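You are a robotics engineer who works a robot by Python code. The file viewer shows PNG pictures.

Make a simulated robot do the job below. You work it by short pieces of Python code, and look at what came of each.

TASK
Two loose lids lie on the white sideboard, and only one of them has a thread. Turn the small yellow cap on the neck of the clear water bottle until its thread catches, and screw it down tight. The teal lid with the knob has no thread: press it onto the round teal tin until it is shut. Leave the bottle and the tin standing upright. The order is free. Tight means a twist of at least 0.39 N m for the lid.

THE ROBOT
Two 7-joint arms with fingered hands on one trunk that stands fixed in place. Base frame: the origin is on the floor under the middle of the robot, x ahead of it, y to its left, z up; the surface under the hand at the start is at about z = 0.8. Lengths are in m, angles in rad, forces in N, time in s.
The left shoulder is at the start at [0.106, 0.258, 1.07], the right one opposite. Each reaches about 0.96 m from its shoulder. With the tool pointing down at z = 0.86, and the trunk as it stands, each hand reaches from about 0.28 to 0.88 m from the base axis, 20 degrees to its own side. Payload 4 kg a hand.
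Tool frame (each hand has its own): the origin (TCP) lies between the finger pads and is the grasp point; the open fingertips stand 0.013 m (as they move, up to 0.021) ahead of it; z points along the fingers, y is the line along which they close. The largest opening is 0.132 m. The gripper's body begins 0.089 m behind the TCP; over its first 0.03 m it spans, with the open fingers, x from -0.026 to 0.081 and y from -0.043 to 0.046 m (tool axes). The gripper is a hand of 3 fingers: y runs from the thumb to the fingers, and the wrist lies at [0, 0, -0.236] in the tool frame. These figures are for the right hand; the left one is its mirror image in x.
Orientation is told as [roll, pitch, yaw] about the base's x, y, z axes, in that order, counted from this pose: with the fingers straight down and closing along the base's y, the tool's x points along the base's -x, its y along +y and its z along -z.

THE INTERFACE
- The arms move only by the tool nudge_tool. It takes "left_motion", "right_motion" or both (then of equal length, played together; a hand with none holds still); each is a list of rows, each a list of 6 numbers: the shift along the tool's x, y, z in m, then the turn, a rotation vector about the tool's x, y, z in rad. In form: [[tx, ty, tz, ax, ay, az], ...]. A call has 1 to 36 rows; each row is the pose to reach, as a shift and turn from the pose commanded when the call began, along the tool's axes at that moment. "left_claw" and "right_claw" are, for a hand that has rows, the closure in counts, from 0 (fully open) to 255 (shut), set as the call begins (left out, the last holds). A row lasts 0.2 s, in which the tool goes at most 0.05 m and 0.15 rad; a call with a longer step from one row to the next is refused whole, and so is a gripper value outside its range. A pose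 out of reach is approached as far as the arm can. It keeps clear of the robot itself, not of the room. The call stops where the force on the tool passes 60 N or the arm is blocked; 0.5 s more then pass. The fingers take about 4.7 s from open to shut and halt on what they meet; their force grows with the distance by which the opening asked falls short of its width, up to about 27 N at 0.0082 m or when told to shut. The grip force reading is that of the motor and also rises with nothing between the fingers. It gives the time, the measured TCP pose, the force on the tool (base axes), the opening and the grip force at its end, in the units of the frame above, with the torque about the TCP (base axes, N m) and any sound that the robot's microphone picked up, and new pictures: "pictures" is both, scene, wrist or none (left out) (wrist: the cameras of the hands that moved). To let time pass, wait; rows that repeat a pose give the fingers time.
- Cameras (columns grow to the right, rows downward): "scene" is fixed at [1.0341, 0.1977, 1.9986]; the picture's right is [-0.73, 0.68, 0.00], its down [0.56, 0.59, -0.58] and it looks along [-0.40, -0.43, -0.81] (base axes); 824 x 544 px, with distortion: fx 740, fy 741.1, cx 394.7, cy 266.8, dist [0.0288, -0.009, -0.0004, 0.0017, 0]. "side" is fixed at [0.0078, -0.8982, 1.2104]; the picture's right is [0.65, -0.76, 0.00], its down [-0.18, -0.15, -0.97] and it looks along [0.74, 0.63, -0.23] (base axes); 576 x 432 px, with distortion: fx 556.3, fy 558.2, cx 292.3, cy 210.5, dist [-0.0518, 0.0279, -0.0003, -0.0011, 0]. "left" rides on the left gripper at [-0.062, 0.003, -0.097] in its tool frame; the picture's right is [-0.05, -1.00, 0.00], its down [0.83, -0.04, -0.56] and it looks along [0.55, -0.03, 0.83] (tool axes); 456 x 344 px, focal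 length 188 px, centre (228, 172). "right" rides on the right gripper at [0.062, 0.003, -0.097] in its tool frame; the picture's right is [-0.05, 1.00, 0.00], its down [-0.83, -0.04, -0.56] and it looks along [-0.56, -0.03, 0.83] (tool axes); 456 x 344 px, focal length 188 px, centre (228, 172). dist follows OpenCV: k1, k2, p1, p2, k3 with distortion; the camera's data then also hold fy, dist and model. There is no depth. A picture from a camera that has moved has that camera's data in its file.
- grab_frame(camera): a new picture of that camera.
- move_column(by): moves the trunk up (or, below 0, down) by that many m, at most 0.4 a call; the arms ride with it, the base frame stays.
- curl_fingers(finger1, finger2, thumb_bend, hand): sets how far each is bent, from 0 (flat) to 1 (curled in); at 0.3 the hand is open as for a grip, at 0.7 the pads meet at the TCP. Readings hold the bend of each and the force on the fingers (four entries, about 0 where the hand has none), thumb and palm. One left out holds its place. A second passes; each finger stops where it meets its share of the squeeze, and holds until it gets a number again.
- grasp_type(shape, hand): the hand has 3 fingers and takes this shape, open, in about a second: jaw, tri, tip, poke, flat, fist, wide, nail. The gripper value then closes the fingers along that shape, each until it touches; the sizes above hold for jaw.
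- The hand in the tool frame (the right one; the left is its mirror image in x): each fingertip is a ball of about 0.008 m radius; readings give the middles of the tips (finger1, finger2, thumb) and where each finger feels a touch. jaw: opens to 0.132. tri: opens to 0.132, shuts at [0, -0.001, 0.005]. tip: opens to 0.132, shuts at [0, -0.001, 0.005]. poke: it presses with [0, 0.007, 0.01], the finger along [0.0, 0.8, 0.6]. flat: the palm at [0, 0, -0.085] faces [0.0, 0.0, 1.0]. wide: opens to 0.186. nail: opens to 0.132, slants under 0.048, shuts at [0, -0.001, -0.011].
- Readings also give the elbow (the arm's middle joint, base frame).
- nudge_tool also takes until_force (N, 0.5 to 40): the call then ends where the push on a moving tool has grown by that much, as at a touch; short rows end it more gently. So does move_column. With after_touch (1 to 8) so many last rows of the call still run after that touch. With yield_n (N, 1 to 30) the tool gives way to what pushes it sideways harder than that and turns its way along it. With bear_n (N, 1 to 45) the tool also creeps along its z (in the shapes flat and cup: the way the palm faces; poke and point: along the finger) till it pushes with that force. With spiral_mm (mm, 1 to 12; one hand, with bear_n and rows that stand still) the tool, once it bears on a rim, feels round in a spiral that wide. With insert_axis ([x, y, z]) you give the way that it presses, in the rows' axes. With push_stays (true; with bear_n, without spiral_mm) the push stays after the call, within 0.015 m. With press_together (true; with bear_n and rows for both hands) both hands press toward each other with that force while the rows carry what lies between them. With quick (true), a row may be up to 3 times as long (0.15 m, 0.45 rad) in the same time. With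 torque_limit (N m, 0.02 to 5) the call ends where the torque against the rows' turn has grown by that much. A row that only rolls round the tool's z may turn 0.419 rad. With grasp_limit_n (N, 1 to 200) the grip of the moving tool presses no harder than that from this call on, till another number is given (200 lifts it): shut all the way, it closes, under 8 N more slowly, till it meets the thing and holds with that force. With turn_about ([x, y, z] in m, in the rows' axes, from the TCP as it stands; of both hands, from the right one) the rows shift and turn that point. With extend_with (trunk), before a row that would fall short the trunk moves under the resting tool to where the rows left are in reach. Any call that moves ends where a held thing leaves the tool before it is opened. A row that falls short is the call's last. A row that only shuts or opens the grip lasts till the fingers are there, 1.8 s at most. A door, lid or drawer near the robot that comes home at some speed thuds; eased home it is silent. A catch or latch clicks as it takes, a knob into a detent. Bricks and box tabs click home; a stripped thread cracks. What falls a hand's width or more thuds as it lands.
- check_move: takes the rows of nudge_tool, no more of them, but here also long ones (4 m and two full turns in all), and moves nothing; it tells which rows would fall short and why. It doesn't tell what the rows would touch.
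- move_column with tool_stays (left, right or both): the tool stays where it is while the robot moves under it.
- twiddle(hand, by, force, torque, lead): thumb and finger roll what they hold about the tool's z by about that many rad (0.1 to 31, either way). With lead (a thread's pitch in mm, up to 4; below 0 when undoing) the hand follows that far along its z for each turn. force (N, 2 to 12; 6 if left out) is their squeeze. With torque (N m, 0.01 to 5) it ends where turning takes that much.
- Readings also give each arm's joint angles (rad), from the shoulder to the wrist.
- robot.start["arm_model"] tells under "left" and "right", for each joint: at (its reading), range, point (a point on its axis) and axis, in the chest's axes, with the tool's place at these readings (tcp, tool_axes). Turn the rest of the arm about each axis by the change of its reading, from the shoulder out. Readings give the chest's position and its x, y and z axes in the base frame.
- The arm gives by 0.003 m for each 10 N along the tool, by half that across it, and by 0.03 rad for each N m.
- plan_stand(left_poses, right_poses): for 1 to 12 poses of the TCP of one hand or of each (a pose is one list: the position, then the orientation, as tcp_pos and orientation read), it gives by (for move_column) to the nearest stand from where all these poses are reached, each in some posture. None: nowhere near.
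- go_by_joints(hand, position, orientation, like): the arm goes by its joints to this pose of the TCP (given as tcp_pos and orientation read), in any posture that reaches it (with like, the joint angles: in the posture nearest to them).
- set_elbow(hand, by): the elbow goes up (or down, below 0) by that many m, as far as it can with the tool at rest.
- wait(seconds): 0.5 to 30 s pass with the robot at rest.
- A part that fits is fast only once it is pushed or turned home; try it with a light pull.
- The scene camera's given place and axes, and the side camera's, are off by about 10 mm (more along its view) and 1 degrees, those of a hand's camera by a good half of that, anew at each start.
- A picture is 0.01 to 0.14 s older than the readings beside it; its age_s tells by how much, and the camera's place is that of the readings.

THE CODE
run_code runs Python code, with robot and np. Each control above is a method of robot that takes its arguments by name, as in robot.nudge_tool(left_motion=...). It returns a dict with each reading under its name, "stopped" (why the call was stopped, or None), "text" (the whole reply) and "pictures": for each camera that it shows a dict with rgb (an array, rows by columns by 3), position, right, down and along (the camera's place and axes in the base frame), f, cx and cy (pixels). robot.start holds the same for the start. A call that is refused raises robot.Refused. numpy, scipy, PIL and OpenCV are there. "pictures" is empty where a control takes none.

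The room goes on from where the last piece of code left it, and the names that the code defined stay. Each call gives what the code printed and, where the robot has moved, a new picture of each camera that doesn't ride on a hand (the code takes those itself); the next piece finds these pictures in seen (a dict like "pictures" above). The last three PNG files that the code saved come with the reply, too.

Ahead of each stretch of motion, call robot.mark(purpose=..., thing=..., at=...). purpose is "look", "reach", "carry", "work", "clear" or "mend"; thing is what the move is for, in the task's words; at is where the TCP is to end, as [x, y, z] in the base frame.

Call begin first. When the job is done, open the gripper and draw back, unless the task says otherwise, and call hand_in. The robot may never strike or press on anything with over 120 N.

Request:
begin()

```text
The code runs in /workdir/runs/start0.
time: 0.0
left_tcp_pos: [0.486, -0.0673, 1.2308]
left_orientation: [0.001, 0.0, 0.002]
left_ft_force: [0.0, 0.6, 0.2]
left_moment: [0.02, 0.03, -0.05]
left_gripper_width: 0.1317
left_grip_force: 0.1
left_shape: jaw
left_bend: [0.3, 0.3, 0.3]
left_finger forces: [0.0, 0.1, 0.0, 0.1, 0.0, 0.0]
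left_fingertips: [[-0.0128, 0.0736, 0.0047], [0.0122, 0.0744, 0.005], [0.0005, -0.0746, 0.0042]]
left_joint angles: [2.585, 0.056, -1.517, 0.986, -0.979, 2.009, -0.482]
left_elbow: [0.3646, 0.2458, 1.298]
right_tcp_pos: [0.4085, -0.4748, 1.1424]
right_orientation: [0.002, 0.0, 0.0]
right_ft_force: [0.3, 0.3, -0.7]
right_moment: [0.0, 0.0, -0.06]
right_gripper_width: 0.132
right_grip_force: 0.1
right_shape: jaw
right_bend: [0.3, 0.3, 0.3]
right_finger forces: [0.0, 0.0, 0.0, 0.1, 0.0, 0.0]
right_fingertips: [[0.0124, 0.0737, 0.0056], [-0.0122, 0.074, 0.0045], [0.0005, -0.0747, 0.0044]]
right_joint angles: [0.724, 2.241, -0.122, 1.712, -0.897, 1.812, 1.607]
right_elbow: [0.0487, -0.5288, 1.2706]
trunk travel left (down, up): [-0.121, 0.341]
chest position: [0.0727, -0.0026, 1.0803]
chest axes: [[0.9553, 0.0006, -0.2957], [0.0, 1.0, 0.0021], [0.2957, -0.002, 0.9553]]
at 0 s; pictures: scene, side
```

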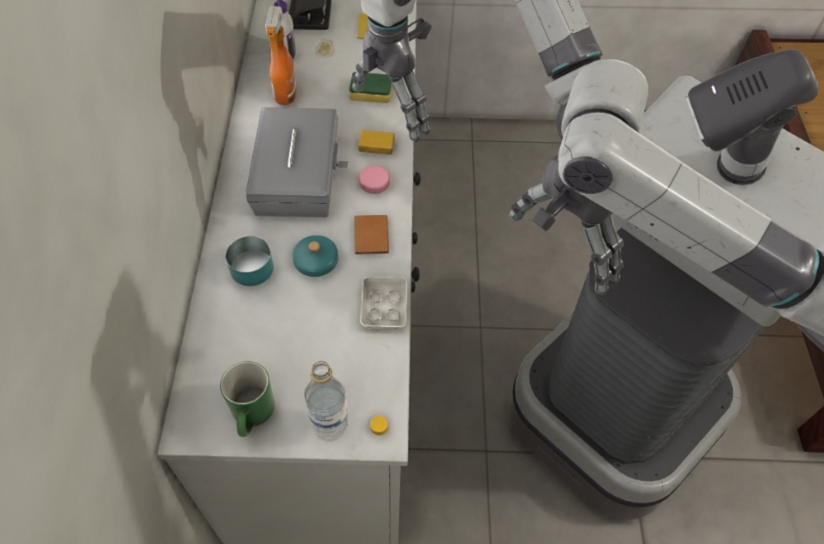

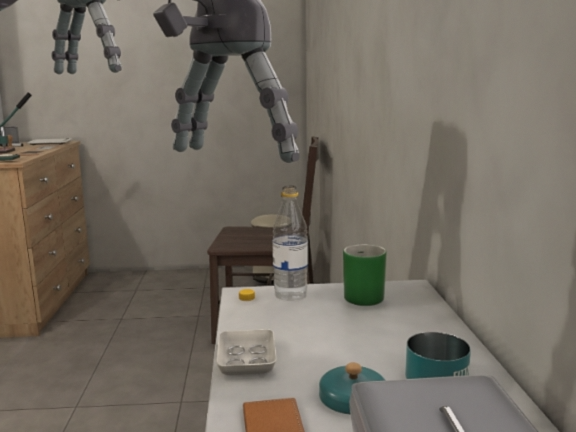

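```python
import cv2, json
from PIL import Image
print(robot.start.keys())
for k,v in robot.start['pictures'].items():
    print(k,{a:(b if a!='rgb' else b.shape) for a,b in v.items()})
print(robot.start['arm_model'])
P0={}
for c in ['scene','side','left','right']:
    r=robot.grab_frame(camera=c)
    P0[c]=r['pictures'][c]
    print(c,{a:(b if a!='rgb' else b.shape) for a,b in P0[c].items()})
def crop(p,box,s,name):
    im=Image.fromarray(p['rgb'] if isinstance(p,dict) else p).crop(box)
    im=im.resize((im.width*s,im.height*s),Image.BICUBIC); im.save(name)
crop(P0['scene'],(200,210,430,460),4,'a.png')
crop(P0['side'],(200,170,500,432),4,'b.png')
Image.fromarray(np.hstack([P0['left']['rgb'],P0['right']['rgb']])).resize((1824,688),Image.BICUBIC).save('c.png')
```

```text
dict_keys(['stopped', 'text', 'time', 'left_tcp_pos', 'left_orientation', 'left_ft_force', 'left_moment', 'left_gripper_width', 'left_grip_force', 'left_shape', 'left_bend', 'left_finger forces', 'left_fingertips', 'left_joint angles', 'left_elbow', 'right_tcp_pos', 'right_orientation', 'right_ft_force', 'right_moment', 'right_gripper_width', 'right_grip_force', 'right_shape', 'right_bend', 'right_finger forces', 'right_fingertips', 'right_joint angles', 'right_elbow', 'trunk travel left (down, up)', 'chest position', 'chest axes', 'pictures', 'arm_model'])
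scene {'position': array([1.0341, 0.1977, 1.9986]), 'right': array([-0.7298,  0.6837,  0.    ]), 'down': array([ 0.5552,  0.5927, -0.5835]), 'along': array([-0.3989, -0.4258, -0.8121]), 'f': 740.0, 'cx': 394.7, 'cy': 266.8, 'fy': 741.1, 'dist': array([ 0.0288, -0.009 , -0.0004,  0.0017,  0.    ]), 'model': 'radial', 'age_s': 0.071, 'rgb': (544, 824, 3)}
right {'position': array([ 0.3462, -0.4728,  1.2399]), 'right': array([0.0518, 0.9986, 0.0017]), 'down': array([ 0.832 , -0.0441,  0.553 ]), 'along': array([ 0.5524, -0.0273, -0.8331]), 'f': 187.7, 'cx': 228.0, 'cy': 172.0, 'age_s': 0.045, 'rgb': (344, 456, 3)}
left {'position': array([ 0.5478, -0.0629,  1.3282]), 'right': array([ 0.0535, -0.9986, -0.0014]), 'down': array([-0.8305, -0.0453,  0.5552]), 'along': array([-0.5544, -0.0286, -0.8318]), 'f': 187.7, 'cx': 228.0, 'cy': 172.0, 'age_s': 0.019, 'rgb': (344, 456, 3)}
side {'position': array([ 0.0078, -0.8982,  1.2104]), 'right': array([ 0.6492, -0.7606,  0.    ]), 'down': array([-0.1762, -0.1504, -0.9728]), 'along': array([ 0.7399,  0.6315, -0.2317]), 'f': 556.3, 'cx': 292.3, 'cy': 210.5, 'fy': 558.2, 'dist': array([-0.0518,  0.0279, -0.0003, -0.0011,  0.    ]), 'model': 'radial', 'age_s': 0.08, 'rgb': (432, 576, 3)}
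{'left': {'at': [2.58553, 0.05568, -1.51687, 0.98663, -0.98, 2.00905, -0.48241], 'range': [[-1.15192, 2.96706], [-0.40143, 2.56563], [-2.56563, 2.56563], [0.03491, 2.51327], [-2.86234, 2.86234], [-2.00713, 2.00713], [-3.00197, 3.00197]], 'point': [[0.0354, 0.1868, -0.0004], [0.0354, 0.2604, -0.0006], [0.0887, 0.2662, 0.086], [0.2126, 0.2483, 0.2906], [0.2594, 0.1718, 0.3752], [0.2737, -0.0611, 0.4931], [0.2902, -0.0613, 0.4406]], 'axis': [[-0.0006, -1.0, 0.002], [-0.8516, 0.0016, 0.5242], [-0.5235, -0.0569, -0.8501], [0.8519, -0.0554, -0.5208], [-0.2742, 0.8001, -0.5335], [0.8451, 0.4652, 0.2633], [-0.2991, 0.0034, 0.9542]], 'slides': [False, False, False, False, False, False, False], 'tcp': [0.3444, -0.0619, 0.2676], 'tool_axes': [[-0.9542, -0.0014, -0.2991], [-0.0003, 1.0, -0.0037], [0.2991, -0.0034, -0.9542]]}, 'right': {'at': [0.72431, 2.24153, -0.12235, 1.71234, -0.8978, 1.81235, 1.6071], 'range': [[-1.15192, 2.96706], [-0.40143, 2.56563], [-2.56563, 2.56563], [0.03491, 2.51327], [-2.86234, 2.86234], [-2.00713, 2.00713], [-3.00197, 3.00197]], 'point': [[0.0351, -0.1824, 0.0003], [0.0351, -0.256, 0.0004], [-0.0071, -0.3357, 0.0478], [-0.0803, -0.524, 0.1771], [0.0122, -0.5444, 0.2559], [0.2264, -0.4702, 0.3862], [0.2428, -0.4704, 0.3337]], 'axis': [[-0.0006, -1.0, 0.002], [-0.7461, -0.0009, -0.6658], [-0.4143, -0.7822, 0.4653], [-0.4262, 0.6185, 0.6601], [0.8546, 0.0359, 0.5181], [-0.0337, 0.9993, -0.0138], [0.2988, -0.0031, -0.9543]], 'slides': [False, False, False, False, False, False, False], 'tcp': [0.297, -0.471, 0.1607], 'tool_axes': [[-0.9543, 0.0, -0.2988], [0.0009, 1.0, -0.003], [0.2988, -0.0031, -0.9543]]}}
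scene {'position': array([1.0341, 0.1977, 1.9986]), 'right': array([-0.7298,  0.6837,  0.    ]), 'down': array([ 0.5552,  0.5927, -0.5835]), 'along': array([-0.3989, -0.4258, -0.8121]), 'f': 740.0, 'cx': 394.7, 'cy': 266.8, 'fy': 741.1, 'dist': array([ 0.0288, -0.009 , -0.0004,  0.0017,  0.    ]), 'model': 'radial', 'age_s': 0.071, 'rgb': (544, 824, 3)}
side {'position': array([ 0.0078, -0.8982,  1.2104]), 'right': array([ 0.6492, -0.7606,  0.    ]), 'down': array([-0.1762, -0.1504, -0.9728]), 'along': array([ 0.7399,  0.6315, -0.2317]), 'f': 556.3, 'cx': 292.3, 'cy': 210.5, 'fy': 558.2, 'dist': array([-0.0518,  0.0279, -0.0003, -0.0011,  0.    ]), 'model': 'radial', 'age_s': 0.08, 'rgb': (432, 576, 3)}
left {'position': array([ 0.5478, -0.0629,  1.3282]), 'right': array([ 0.0535, -0.9986, -0.0014]), 'down': array([-0.8305, -0.0453,  0.5552]), 'along': array([-0.5544, -0.0286, -0.8318]), 'f': 187.7, 'cx': 228.0, 'cy': 172.0, 'age_s': 0.019, 'rgb': (344, 456, 3)}
right {'position': array([ 0.3462, -0.4728,  1.2399]), 'right': array([0.0518, 0.9986, 0.0017]), 'down': array([ 0.832 , -0.0441,  0.553 ]), 'along': array([ 0.5524, -0.0273, -0.8331]), 'f': 187.7, 'cx': 228.0, 'cy': 172.0, 'age_s': 0.045, 'rgb': (344, 456, 3)}
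at 0 s; pictures: a.png, b.png, c.png
```

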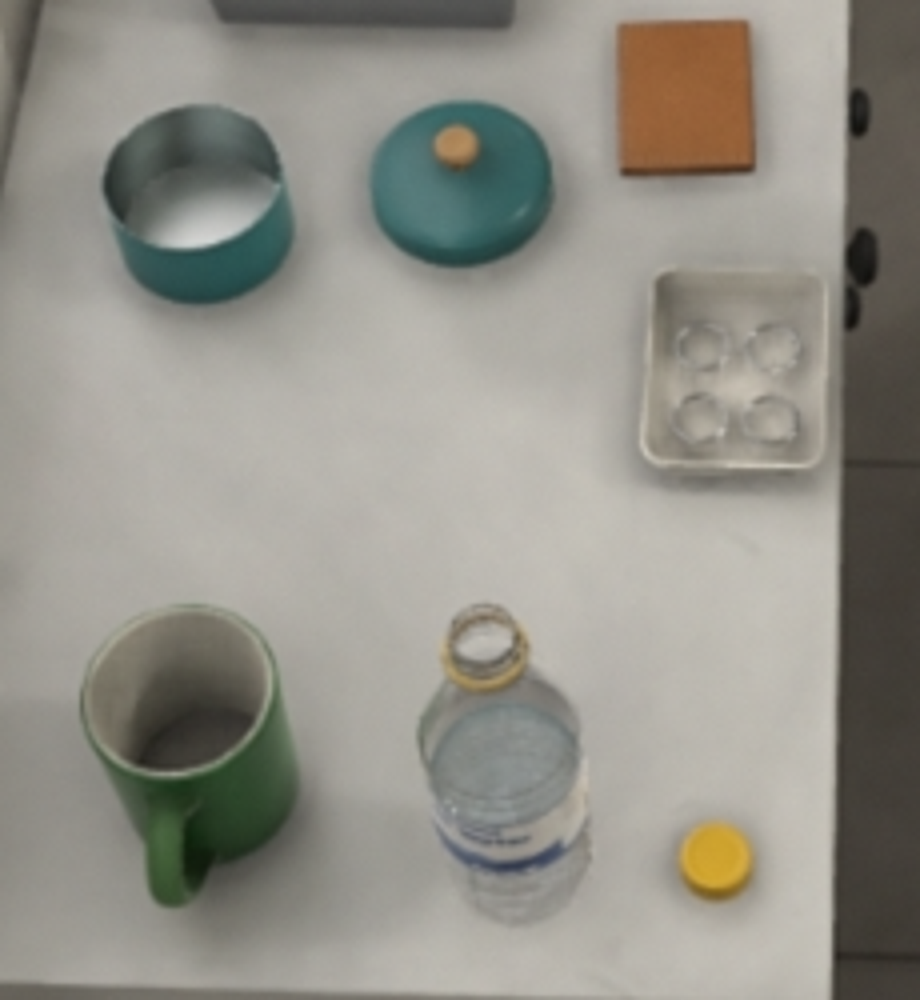

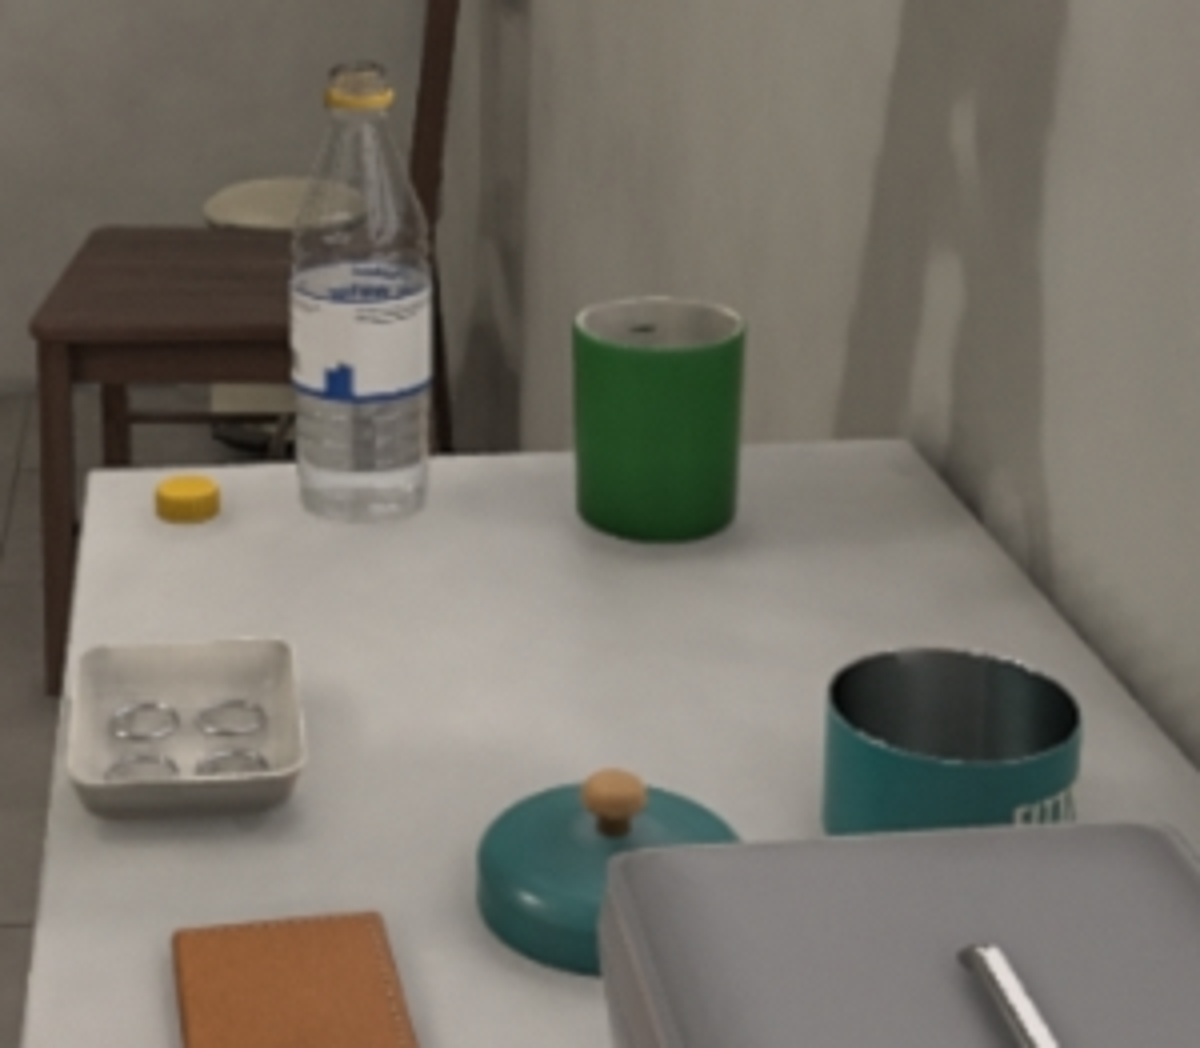

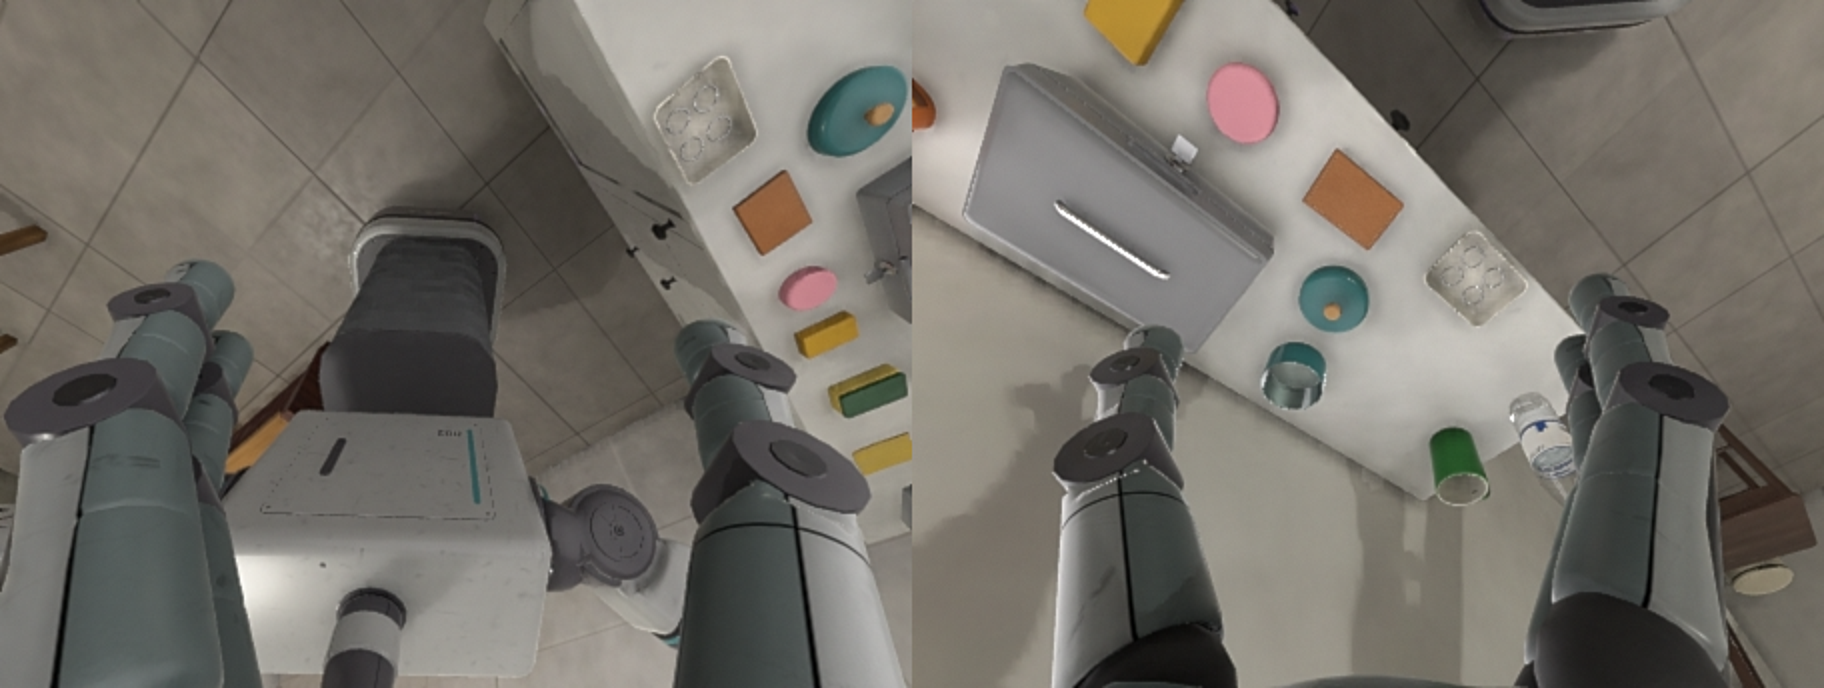

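```python
from scipy.spatial.transform import Rotation as Rot
from scipy.optimize import least_squares
def camR(p): 
    R=np.array([p['right'],p['down'],p['along']],float)
    U,_,Vt=np.linalg.svd(R); return U@Vt
def Kd(p):
    K=np.array([[p['f'],0,p['cx']],[0,p.get('fy',p['f']),p['cy']],[0,0,1.]])
    return K,np.array(p.get('dist',np.zeros(5)),float)
def ray(p,uv):
    K,d=Kd(p)
    n=cv2.undistortPoints(np.array([[uv]],float),K,d)[0,0]
    v=camR(p).T@np.array([n[0],n[1],1.]); return np.array(p['position'],float),v/np.linalg.norm(v)
def proj(p,X):
    K,d=Kd(p); X=np.atleast_2d(np.array(X,float))
    Xc=(X-p['position'])@camR(p).T
    uv,_=cv2.projectPoints(Xc.reshape(-1,1,3),np.zeros(3),np.zeros(3),K,d)
    return uv.reshape(-1,2)
def atz(p,uv,z):
    o,v=ray(p,uv); return o+v*(z-o[2])/v[2]
def tri(*obs):
    A=np.zeros((3,3));b=np.zeros(3)
    rs=[ray(p,uv) for p,uv in obs]
    for o,v in rs:
        M=np.eye(3)-np.outer(v,v);A+=M;b+=M@o
    X=np.linalg.solve(A,b)
    return X.round(4),[round(float(np.linalg.norm(np.cross(X-o,v))),4) for o,v in rs]
S,D,L,R_=P0['scene'],P0['side'],P0['left'],P0['right']
sa=lambda x,y:(200+x/4-0.5,210+y/4-0.5)
sb=lambda x,y:(200+x/4-0.5,170+y/4-0.5)
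cl=lambda x,y:(x/2-.5,y/2-.5)
cr=lambda x,y:((x-912)/2-.5,y/2-.5)
print('cap top',tri((S,sa(716,856)),(D,sb(187,486))))
print('neck top',tri((S,sa(483,635)),(D,sb(358,68))))
print('knob',tri((S,sa(456,146)),(D,sb(615,794))), tri((S,sa(456,146)),(D,sb(615,794)),(L,cl(880,113)),(R_,cr(1332,312))))
print('tin rim',tri((S,sa(194,177)),(D,sb(954,705))), tri((S,sa(194,177)),(D,sb(954,705)),(R_,cr(1293,384))))
print('mug rim',tri((S,sa(180,688)),(D,sb(660,322))))
print('table corner',tri((S,(407.5,461)),(D,sb(90,470))), tri((S,(159,454)),(D,sb(905,440))))
print('wallet corner',tri((S,sa(754,168)),(D,sb(174,932)),(L,cl(785,171)),(R_,cr(1403,204))))
print('wallet corner2',tri((S,sa(621,171)),(D,sb(380,912)),(L,cl(812,219)),(R_,cr(1369,249))))
for uv in [(407.5,461),(159,454),(413,140),(240,70)]: print(atz(S,uv,0.8))
```

```text
cap top (array([ 0.6985, -0.1978,  0.8222]), [0.0021, 0.0021])
neck top (array([ 0.7584, -0.2537,  1.0197]), [0.003, 0.003])
knob (array([ 0.5498, -0.544 ,  0.852 ]), [0.0045, 0.0045]) (array([ 0.5554, -0.5339,  0.848 ]), [0.0141, 0.0027, 0.0083, 0.0071])
tin rim (array([ 0.658 , -0.6078,  0.8622]), [0.0047, 0.0047]) (array([ 0.6596, -0.6004,  0.8597]), [0.0115, 0.0024, 0.0125])
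mug rim (array([ 0.8326, -0.3716,  0.9066]), [0.0033, 0.0033])
table corner (array([ 0.7052, -0.1212,  0.8088]), [0.0009, 0.0009]) (array([ 0.9998, -0.4123,  0.8114]), [0.0013, 0.0013])
wallet corner (array([ 0.4555, -0.4506,  0.8244]), [0.0125, 0.0182, 0.0394, 0.015])
wallet corner2 (array([ 0.4735, -0.4965,  0.8395]), [0.0222, 0.013, 0.0356, 0.0208])
[ 0.70339303 -0.12413277  0.8       ]
[ 1.00013579 -0.41942127  0.8       ]
[ 0.17301061 -0.66079442  0.8       ]
[ 0.31663456 -1.12451913  0.8       ]
at 0 s; pictures: none, as the robot has not moved
```

```python
def avg(c,n=4):
    ps=[robot.grab_frame(camera=c)['pictures'][c] for _ in range(n)]
    p=dict(ps[-1]); p['rgb']=np.mean([q['rgb'].astype(float) for q in ps],0).round().astype(np.uint8); return p
P0={c:avg(c) for c in ['scene','side','left','right']}
S,D,L,R_=P0['scene'],P0['side'],P0['left'],P0['right']
R0=np.diag([-1.,1,-1])
def toolR(o): return Rot.from_euler('xyz',o).as_matrix()@R0
def toolO(R): return Rot.from_matrix(R@R0).as_euler('xyz')
def tips(r,h): return np.array(r[h+'_tcp_pos'])+np.array(r[h+'_fingertips'])@toolR(r[h+'_orientation']).T
def view(p,box,s,pts=None,curves=None,grid=10):
    x0,y0,x1,y1=box
    im=cv2.resize(np.ascontiguousarray(p['rgb'][y0:y1,x0:x1]),None,fx=s,fy=s,interpolation=cv2.INTER_CUBIC)
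    f=lambda uv:(int(round((uv[0]-x0+.5)*s-.5)),int(round((uv[1]-y0+.5)*s-.5)))
    if grid:
        for x in range((x0//grid+1)*grid,x1,grid):
            a=f((x,y0));cv2.line(im,(a[0],0),(a[0],6),(255,255,0),1);cv2.putText(im,str(x),(a[0]-12,18),0,.35,(255,255,0),1)
        for y in range((y0//grid+1)*grid,y1,grid):
            a=f((x0,y));cv2.line(im,(0,a[1]),(6,a[1]),(255,255,0),1);cv2.putText(im,str(y),(8,a[1]+4),0,.35,(255,255,0),1)
    if pts is not None:
        for uv in proj(p,pts): cv2.drawMarker(im,f(uv),(255,0,0),cv2.MARKER_CROSS,10,1)
    for c in (curves or []):
        for uv in proj(p,c): cv2.circle(im,f(uv),1,(255,0,255),-1)
    return im
def save(name,*ims):
    h=max(i.shape[0] for i in ims)
    Image.fromarray(np.hstack([np.pad(i,((0,h-i.shape[0]),(0,4),(0,0))) for i in ims])).save(name)
st=robot.start
T=np.vstack([tips(st,'left'),tips(st,'right')])
print(proj(S,T).round(1),proj(D,T).round(1))
save('a.png',view(S,(335,55,445,150),7,T),view(S,(500,190,630,300),7,T))
save('b.png',view(D,(40,20,135,90),7,T),view(D,(160,100,310,175),7,T))
save('c.png',view(R_,(0,0,456,344),3,T[3:],grid=20))
```

```text
[[604.  299. ]
 [616.8 288.1]
 [520.5 225.4]
 [429.2 140.2]
 [418.5 147.2]
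 [363.2  97.9]] [[ 73.4  69.1]
 [ 59.2  69.2]
 [115.3  67.4]
 [179.1 145.9]
 [196.  142.9]
 [286.6 155.7]]
at 0 s; pictures: a.png, b.png, c.png
```

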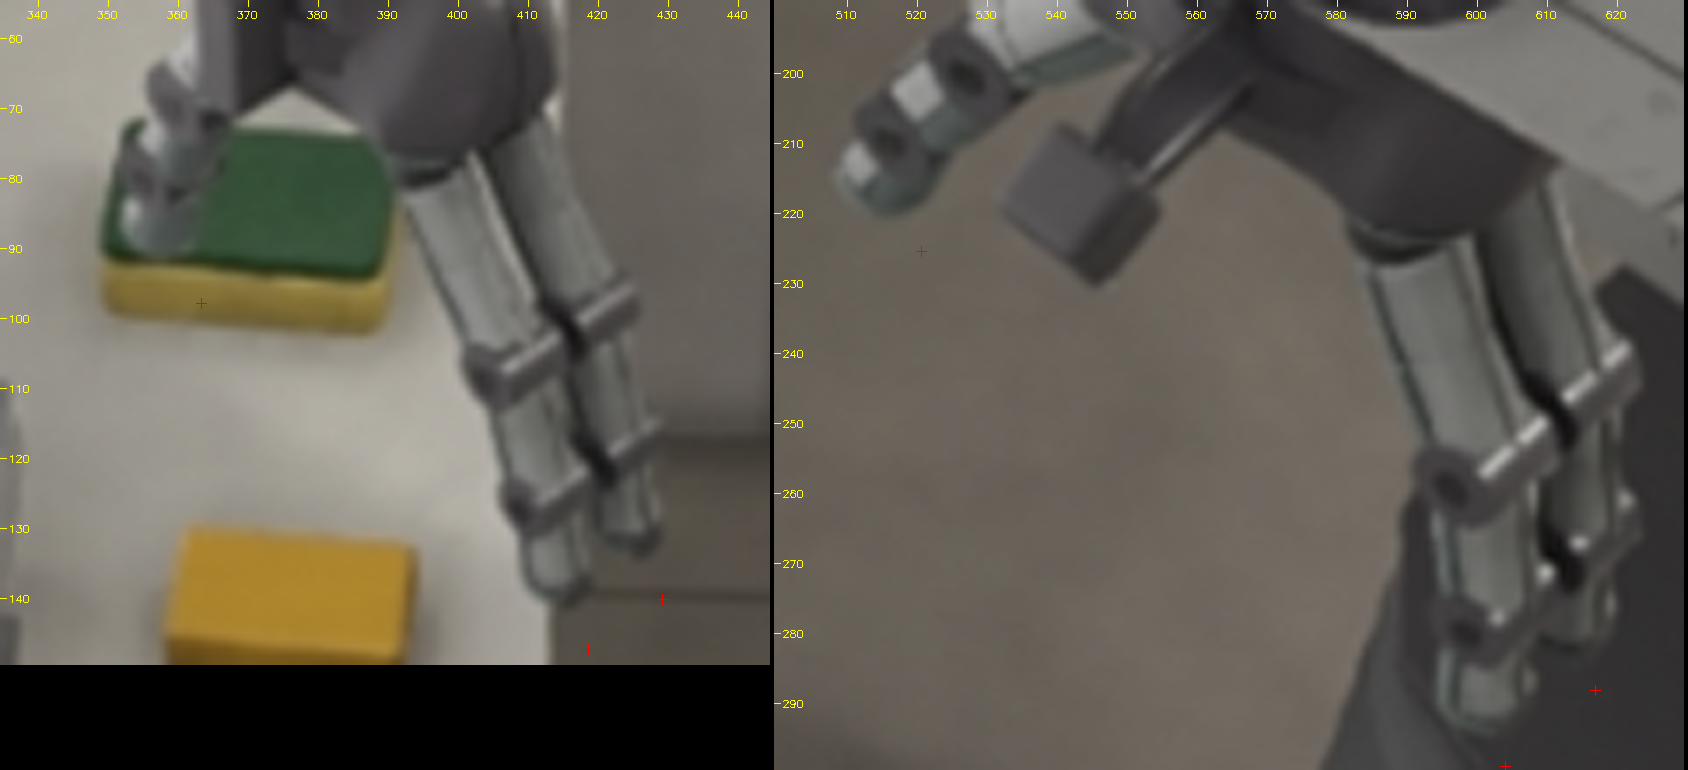

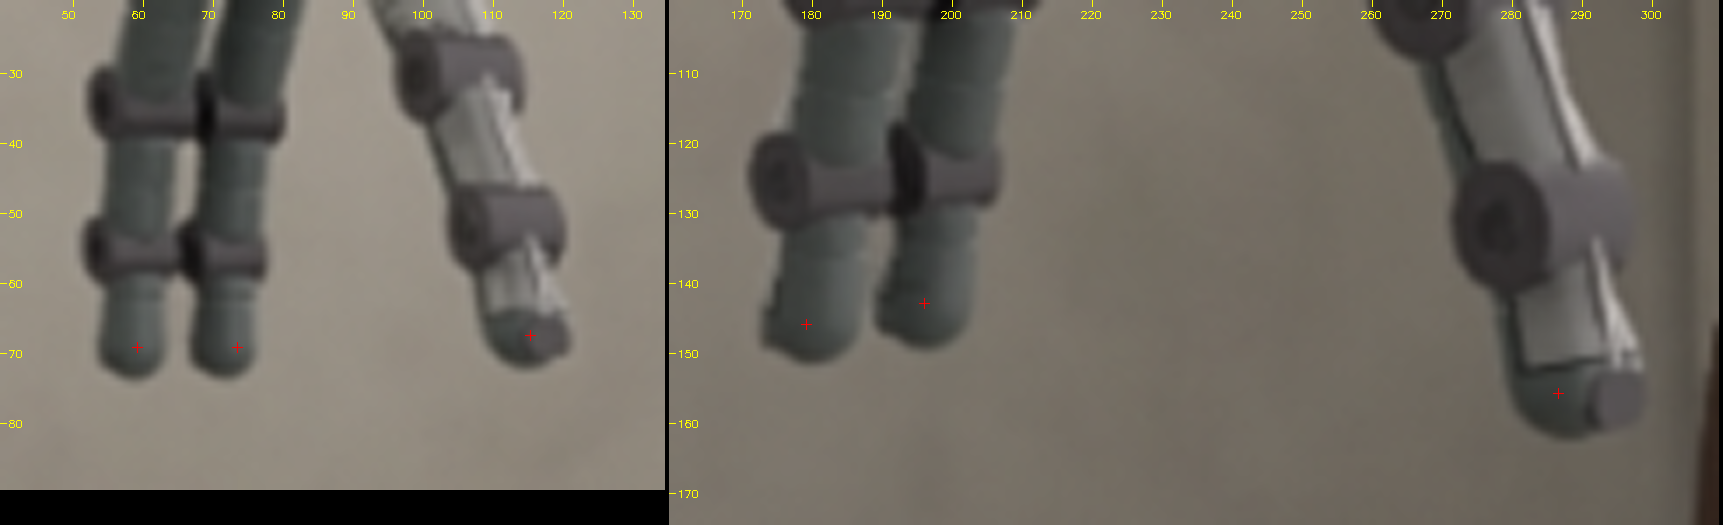

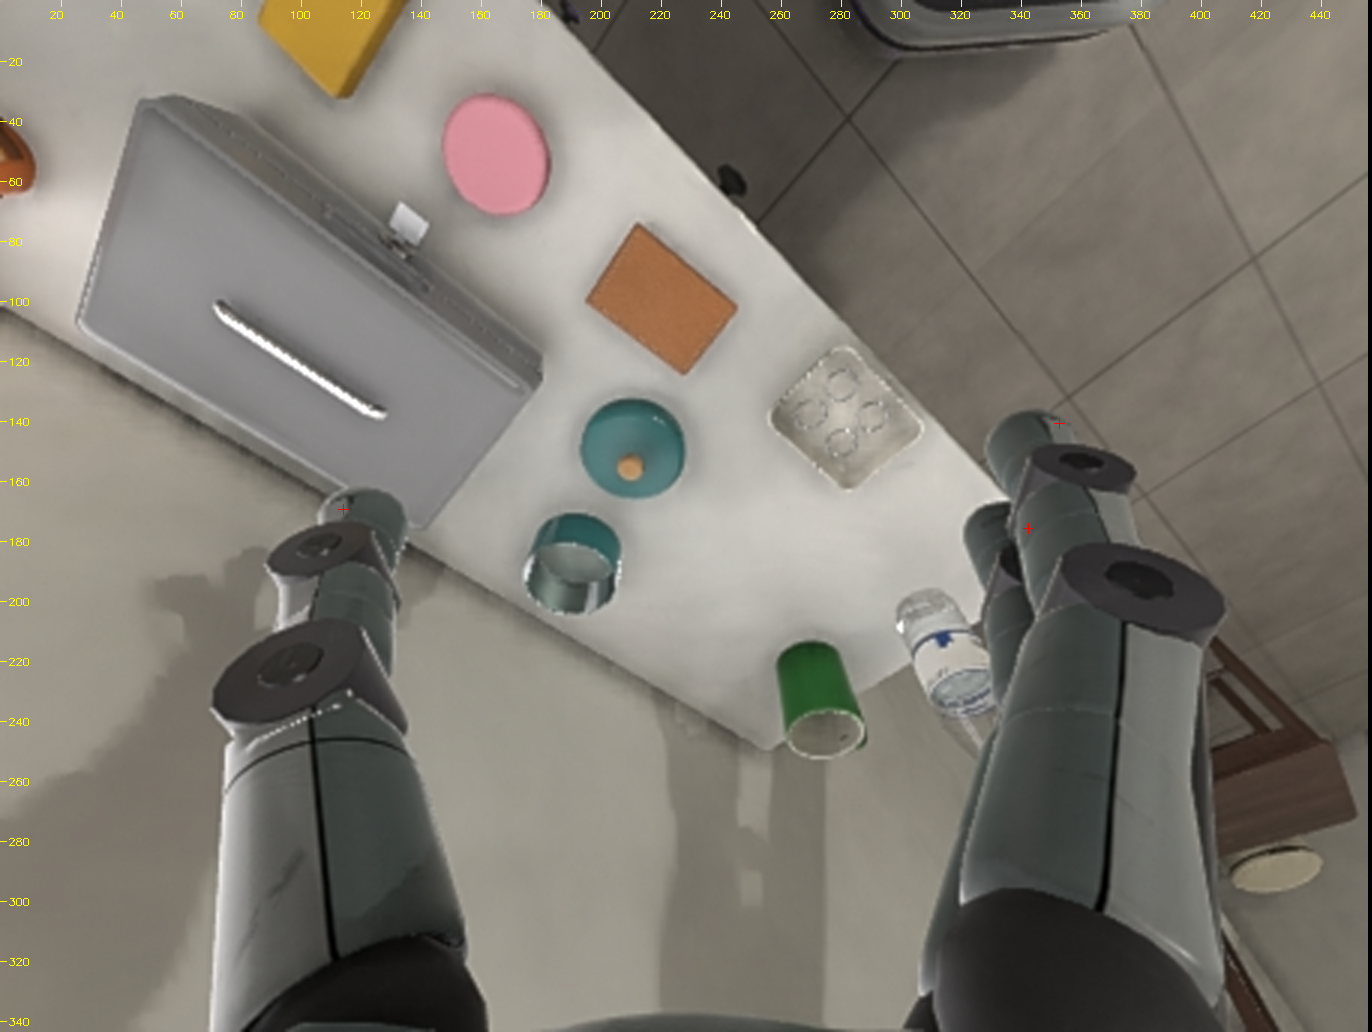

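```python
save('a.png',view(S,(215,155,425,340),6))
save('b.png',view(D,(205,320,490,432),6))
save('c.png',view(R_,(140,20,315,215),5),view(L,(315,15,456,190),5))
```

```text
at 0 s; pictures: a.png, b.png, c.png
```

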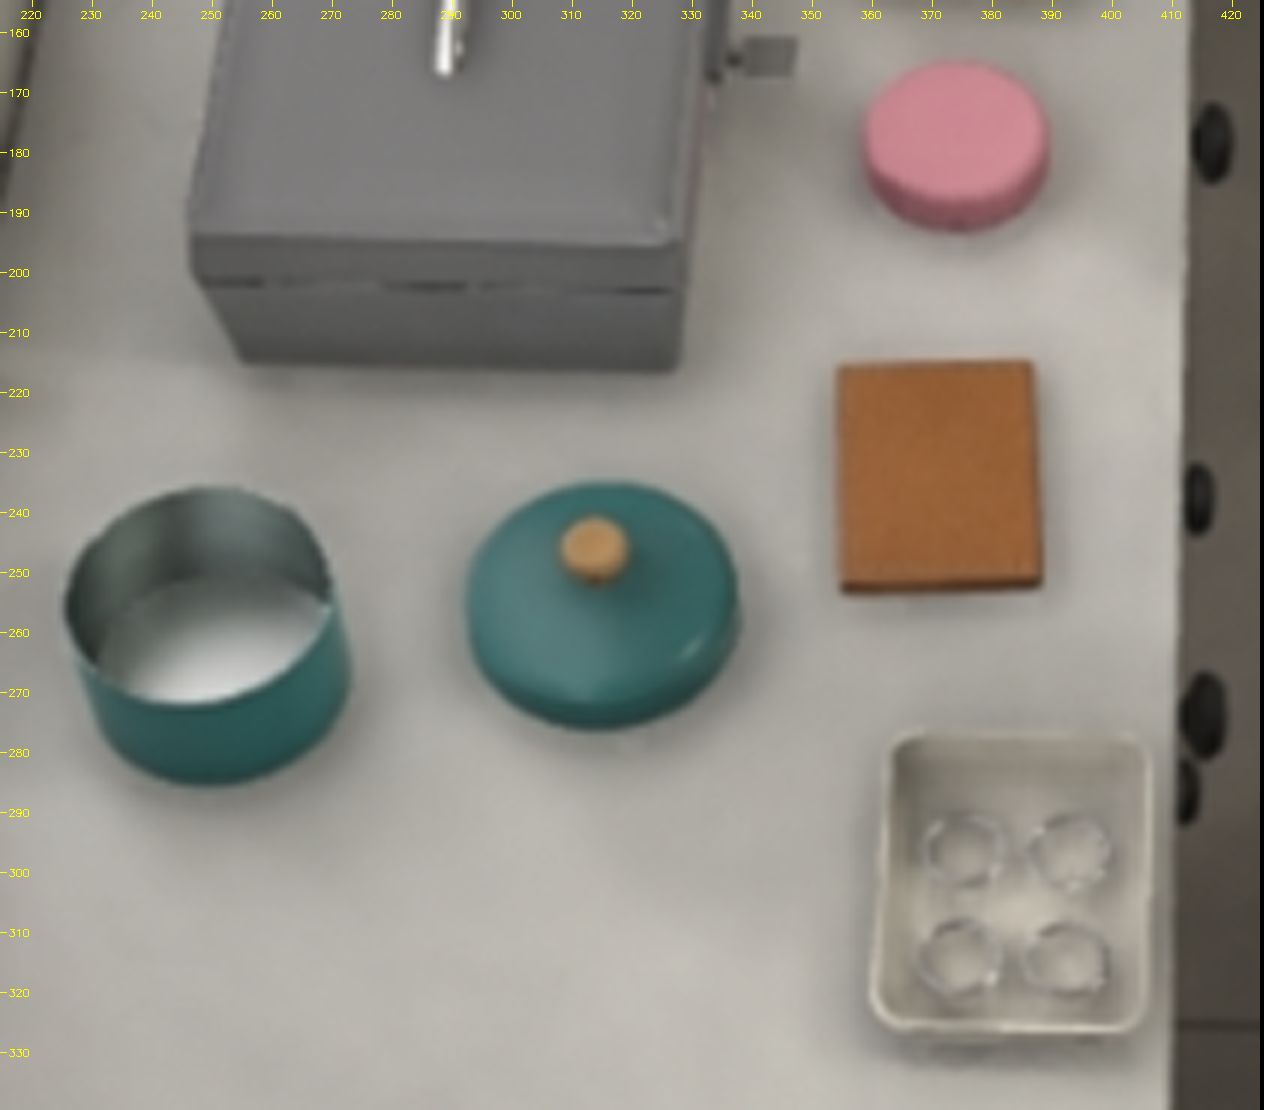

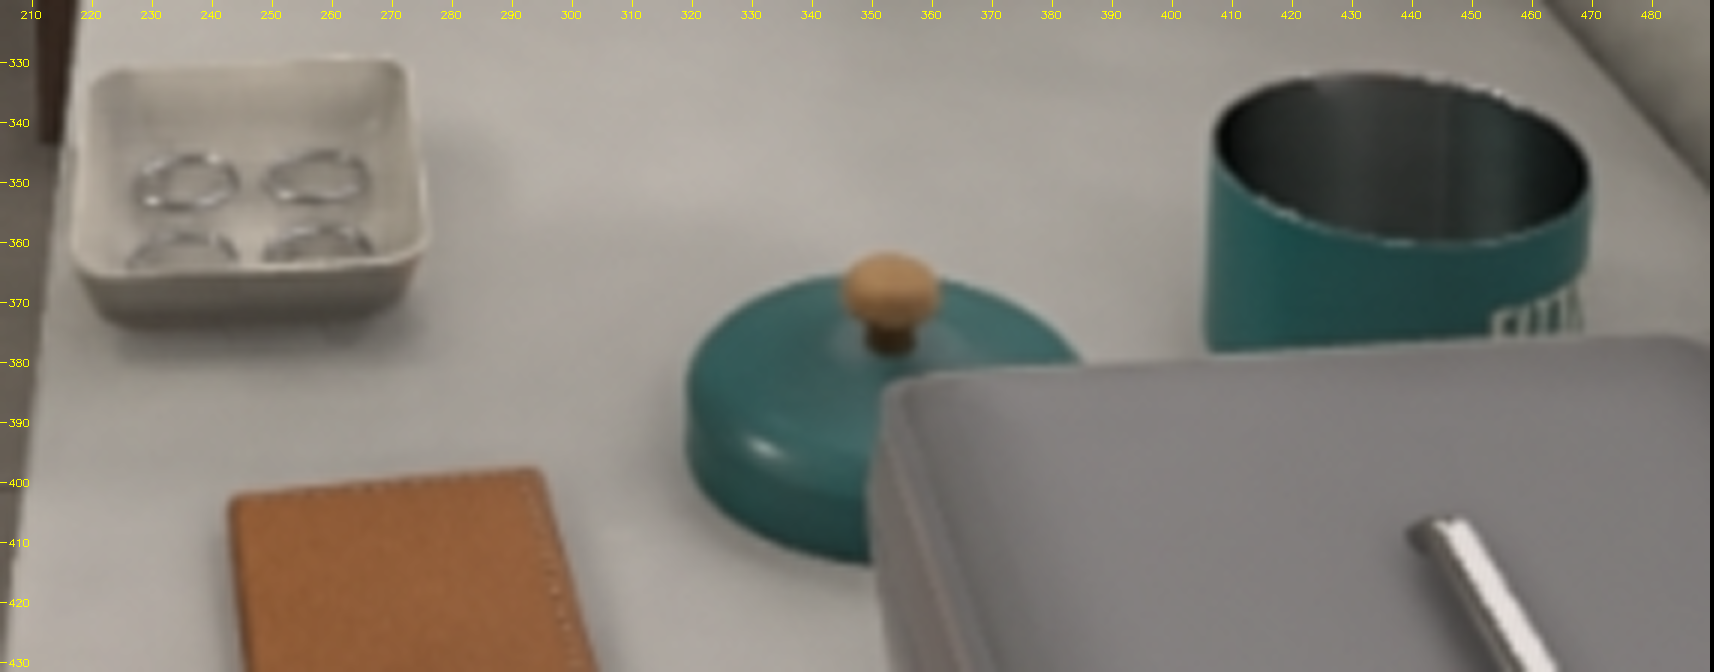

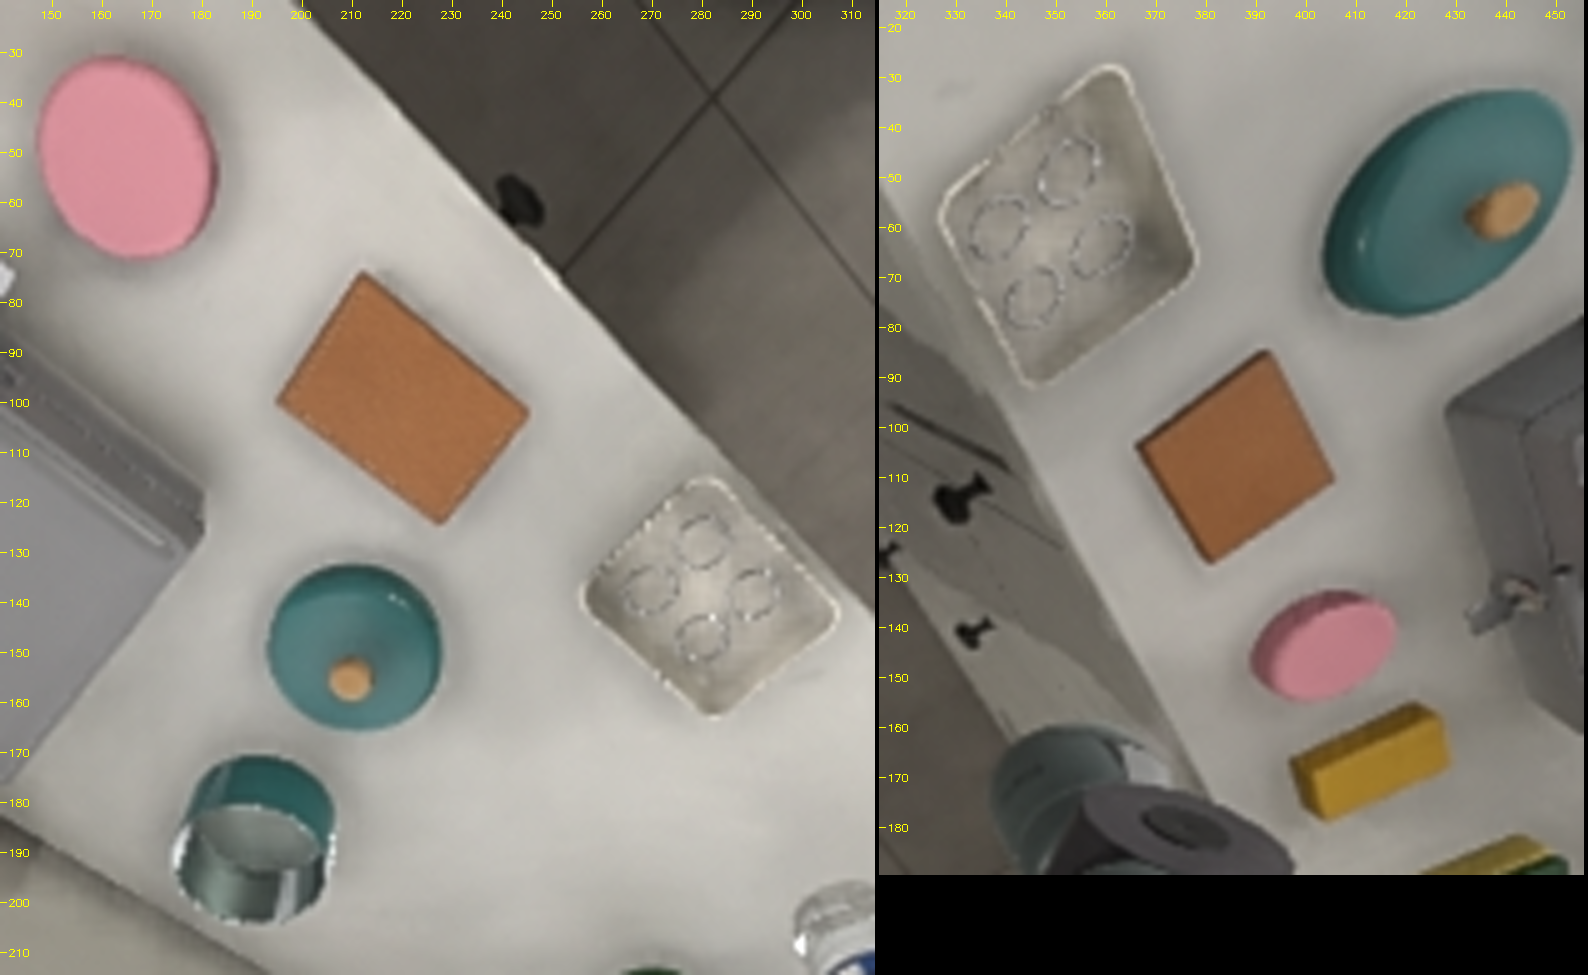

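```python
def px(box,s,x,y,off=0): return (box[0]+(x-off+.5)/s-.5, box[1]+(y+.5)/s-.5)
CAL={c:np.zeros(6) for c in ['scene','side','left','right']}
def cor(p,c,d=None):
    d=CAL[c] if d is None else d
    R=camR(p); q=dict(p); q['position']=np.array(p['position'])+R.T@d[:3]
    R2=Rot.from_rotvec(d[3:]).as_matrix()@R
    q['right'],q['down'],q['along']=R2; return q
OBS=[];KN=[]
a=lambda x,y:px((215,155),6,x,y); b=lambda x,y:px((205,320),6,x,y); r_=lambda x,y:px((140,20),5,x,y); l_=lambda x,y:px((315,15),5,x,y,879)
def add(n,sig=0.6,**k):
    for c,uv in k.items(): OBS.append((c,P0[c],n,uv,sig))
add('w1',scene=a(1043,576),side=b(226,496),right=r_(531,412),left=l_(1140,449))
add('w2',scene=a(839,582),side=b(541,464),right=r_(441,527),left=l_(1270,352))
add('w3',scene=a(837,366),right=r_(275,402),left=l_(1336,480))
add('w4',scene=a(1033,360),right=r_(362,271),left=l_(1213,565))
add('knob',scene=a(594,549),side=b(891,291),right=r_(351,680),left=l_(1506,211))
add('pink',scene=a(956,130),right=r_(125,159),left=l_(1329,650))
add('r1',scene=a(1066,959),side=b(186,183),right=r_(755,592),left=l_(998,229))
add('r2',scene=a(961,957),side=b(316,178),right=r_(703,638),left=l_(1069,172))
add('r3',scene=a(965,851),right=r_(651,590),left=l_(1101,246))
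add('r4',scene=a(1069,853),right=r_(703,541),left=l_(1033,297))
add('tin',scene=a(198,595),side=b(1402,158),right=r_(253,866),sig=0.8)
add('cap',scene=sa(716,856),side=sb(187,486),sig=0.8)
add('neck',scene=sa(483,635),side=sb(358,68),sig=0.8)
add('mug',scene=sa(180,688),side=sb(660,322),right=px((0,0),3,824,734),sig=0.8)
add('c1',scene=(407.5,461),side=sb(90,470),sig=1)
# fingertips
sl=lambda x,y:px((500,190),7,x,y,774); sr=lambda x,y:px((335,55),7,x,y)
dl=lambda x,y:px((40,20),7,x,y); dr=lambda x,y:px((160,100),7,x,y,669)
nomR=np.array([[0.012,0.074,0.005],[-0.012,0.074,0.005],[0,-0.075,0.004]]);nomL=nomR*[-1,1,1]
TL=np.array(st['left_tcp_pos'])+nomL@toolR(st['left_orientation']).T
TR=np.array(st['right_tcp_pos'])+nomR@toolR(st['right_orientation']).T
for X,uv in zip(np.vstack([TL,TR]),[sl(1480,688),sl(1570,612),sl(886,170),sr(627,524),sr(554,572),sr(160,218)]): KN.append(('scene',S,X,uv,0.8))
for X,uv in zip(np.vstack([TL,TR]),[dl(223,346),dl(133,347),dl(524,332),dr(813,315),dr(926,303),dr(1568,380)]): KN.append(('side',D,X,uv,0.8))
for X,uv in zip(TR,[px((0,0),3,1033,452),px((0,0),3,1005,540),px((0,0),3,361,526)]): KN.append(('right',R_,X,uv,1.5))
KN.append(('left',L,TL[2],l_(1078,797),2))
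def BA():
    global PTS
    names=sorted({o[2] for o in OBS}); cs=list(CAL)
    X0=[tri(*[(cor(p,c),uv) for c,p,n,uv,s in OBS if n==m])[0] for m in names]
    def res(x):
        d={c:x[6*i:6*i+6] for i,c in enumerate(cs)}; X=dict(zip(names,x[24:].reshape(-1,3))); out=[]
        cache={}
        def cp(p,c):
            if id(p) not in cache: cache[id(p)]=cor(p,c,d[c])
            return cache[id(p)]
        for c,p,n,uv,s in OBS: out+=list((proj(cp(p,c),X[n])[0]-uv)/s)
        for c,p,Xk,uv,s in KN: out+=list((proj(cp(p,c),Xk)[0]-uv)/s)
        for c in cs:
            k=1 if c in('scene','side') else .6
            out+=list(d[c]/(k*np.array([.008,.008,.014,.012,.012,.012])))
        return np.array(out)
    s=least_squares(res,np.r_[np.concatenate([CAL[c] for c in cs]),np.ravel(X0)],x_scale=0.01,loss='soft_l1',f_scale=2)
    for i,c in enumerate(cs): CAL[c]=s.x[6*i:6*i+6]; print(c,CAL[c].round(4))
    cov=np.linalg.inv(s.jac.T@s.jac); sd=np.sqrt(np.diag(cov))[24:].reshape(-1,3)
    PTS=dict(zip(names,s.x[24:].reshape(-1,3)))
    for n,e in zip(names,sd): print(n,PTS[n].round(4),e.round(4))
    f=s.fun; print('rms',np.sqrt(np.mean(f**2)).round(2))
    for i,o in enumerate(OBS+KN):
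        if np.abs(f[2*i:2*i+2]).max()>2: print('big',o[0],o[2],f[2*i:2*i+2].round(1))
BA()
```

```text
scene [-0.0012  0.0028  0.006   0.0117 -0.0078 -0.0008]
side [-0.0001 -0.0025  0.0048  0.0065  0.0034 -0.0123]
left [-0.0018 -0.0025  0.0058 -0.003  -0.006  -0.0015]
right [ 0.0012 -0.0035 -0.0083 -0.      0.0047  0.0003]
c1 [ 0.71   -0.106   0.8009] [0.0025 0.002  0.003 ]
cap [ 0.7035 -0.1828  0.8139] [0.0023 0.0018 0.0027]
knob [ 0.5556 -0.5285  0.8409] [0.0016 0.0015 0.0021]
mug [ 0.8365 -0.3596  0.8965] [0.0021 0.002  0.0026]
neck [ 0.7635 -0.2413  1.0127] [0.0018 0.0017 0.0022]
pink [ 0.3385 -0.5925  0.8233] [0.0019 0.0021 0.0037]
r1 [ 0.536  -0.3264  0.8069] [0.0017 0.0014 0.0021]
r2 [ 0.5596 -0.3498  0.8068] [0.0017 0.0014 0.0022]
r3 [ 0.5318 -0.3781  0.8062] [0.0017 0.0016 0.0027]
r4 [ 0.5082 -0.3548  0.8059] [0.0017 0.0015 0.0026]
tin [ 0.6631 -0.5946  0.85  ] [0.0019 0.002  0.0024]
w1 [ 0.4417 -0.4377  0.8101] [0.0016 0.0013 0.0021]
w2 [ 0.4923 -0.4814  0.8104] [0.0016 0.0014 0.0022]
w3 [ 0.4318 -0.5515  0.8094] [0.0017 0.0019 0.0032]
w4 [ 0.3821 -0.5073  0.8109] [0.0017 0.0017 0.0032]
rms 0.35
at 0 s; pictures: none, as the robot has not moved
```

```python
def circ(c,r,z=None,n=48):
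    t=np.linspace(0,2*np.pi,n,endpoint=False); return np.c_[c[0]+r*np.cos(t),c[1]+r*np.sin(t),np.full(n,c[2] if z is None else z)]
k=PTS['knob'];t=PTS['tin'];cp_=PTS['cap'];nk=PTS['neck']
cur=[circ(k,.044,.8),circ(k,.044,.814),circ(k,.0105,n=20),circ(t,.042),circ(t,.042,.8),circ(cp_,.0155,n=24),circ(cp_,.0155,.8,n=24),circ(nk,.013,n=24),circ(nk,.031,.803),circ(nk,.031,.93),circ(k,.005,.826,n=10)]
Sc,Dc,Rc,Lc=cor(S,'scene'),cor(D,'side'),cor(R_,'right'),cor(L,'left')
save('a.png',view(Sc,(215,225,345,295),7,curves=cur),view(Sc,(295,350,400,450),8,curves=cur))
save('b.png',view(Dc,(310,325,480,425),6,curves=cur),view(Dc,(230,175,320,310),8,curves=cur))
save('c.png',view(Rc,(165,125,235,210),9,curves=cur),view(Lc,(395,25,456,85),10,curves=cur))
print(tri((Sc,a(680,243)),(Dc,b(885,380))), tri((Sc,a(190,232)),(Dc,b(1690,335))))
print(atz(Sc,a(678,373),.8),atz(Sc,a(243,365),.8))
for uv in [(407.5,461),(159,454),(413,140),(211,200)]: print(atz(Sc,uv,0.8))
print('handle',atz(Sc,sa(175,905),.87))
```

```text
(array([ 0.4712, -0.5826,  0.8786]), [0.0013, 0.0013]) (array([ 0.5839, -0.6938,  0.8777]), [0.0016, 0.0016])
[ 0.46918205 -0.59222615  0.8       ] [ 0.57601647 -0.69711199  0.8       ]
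[ 0.70953877 -0.1061085   0.8       ]
[ 1.00194398 -0.39875023  0.8       ]
[ 0.18770771 -0.62877864  0.8       ]
[ 0.61805859 -0.79306781  0.8       ]
handle [ 0.89021609 -0.29756496  0.87      ]
at 0 s; pictures: a.png, b.png, c.png
```

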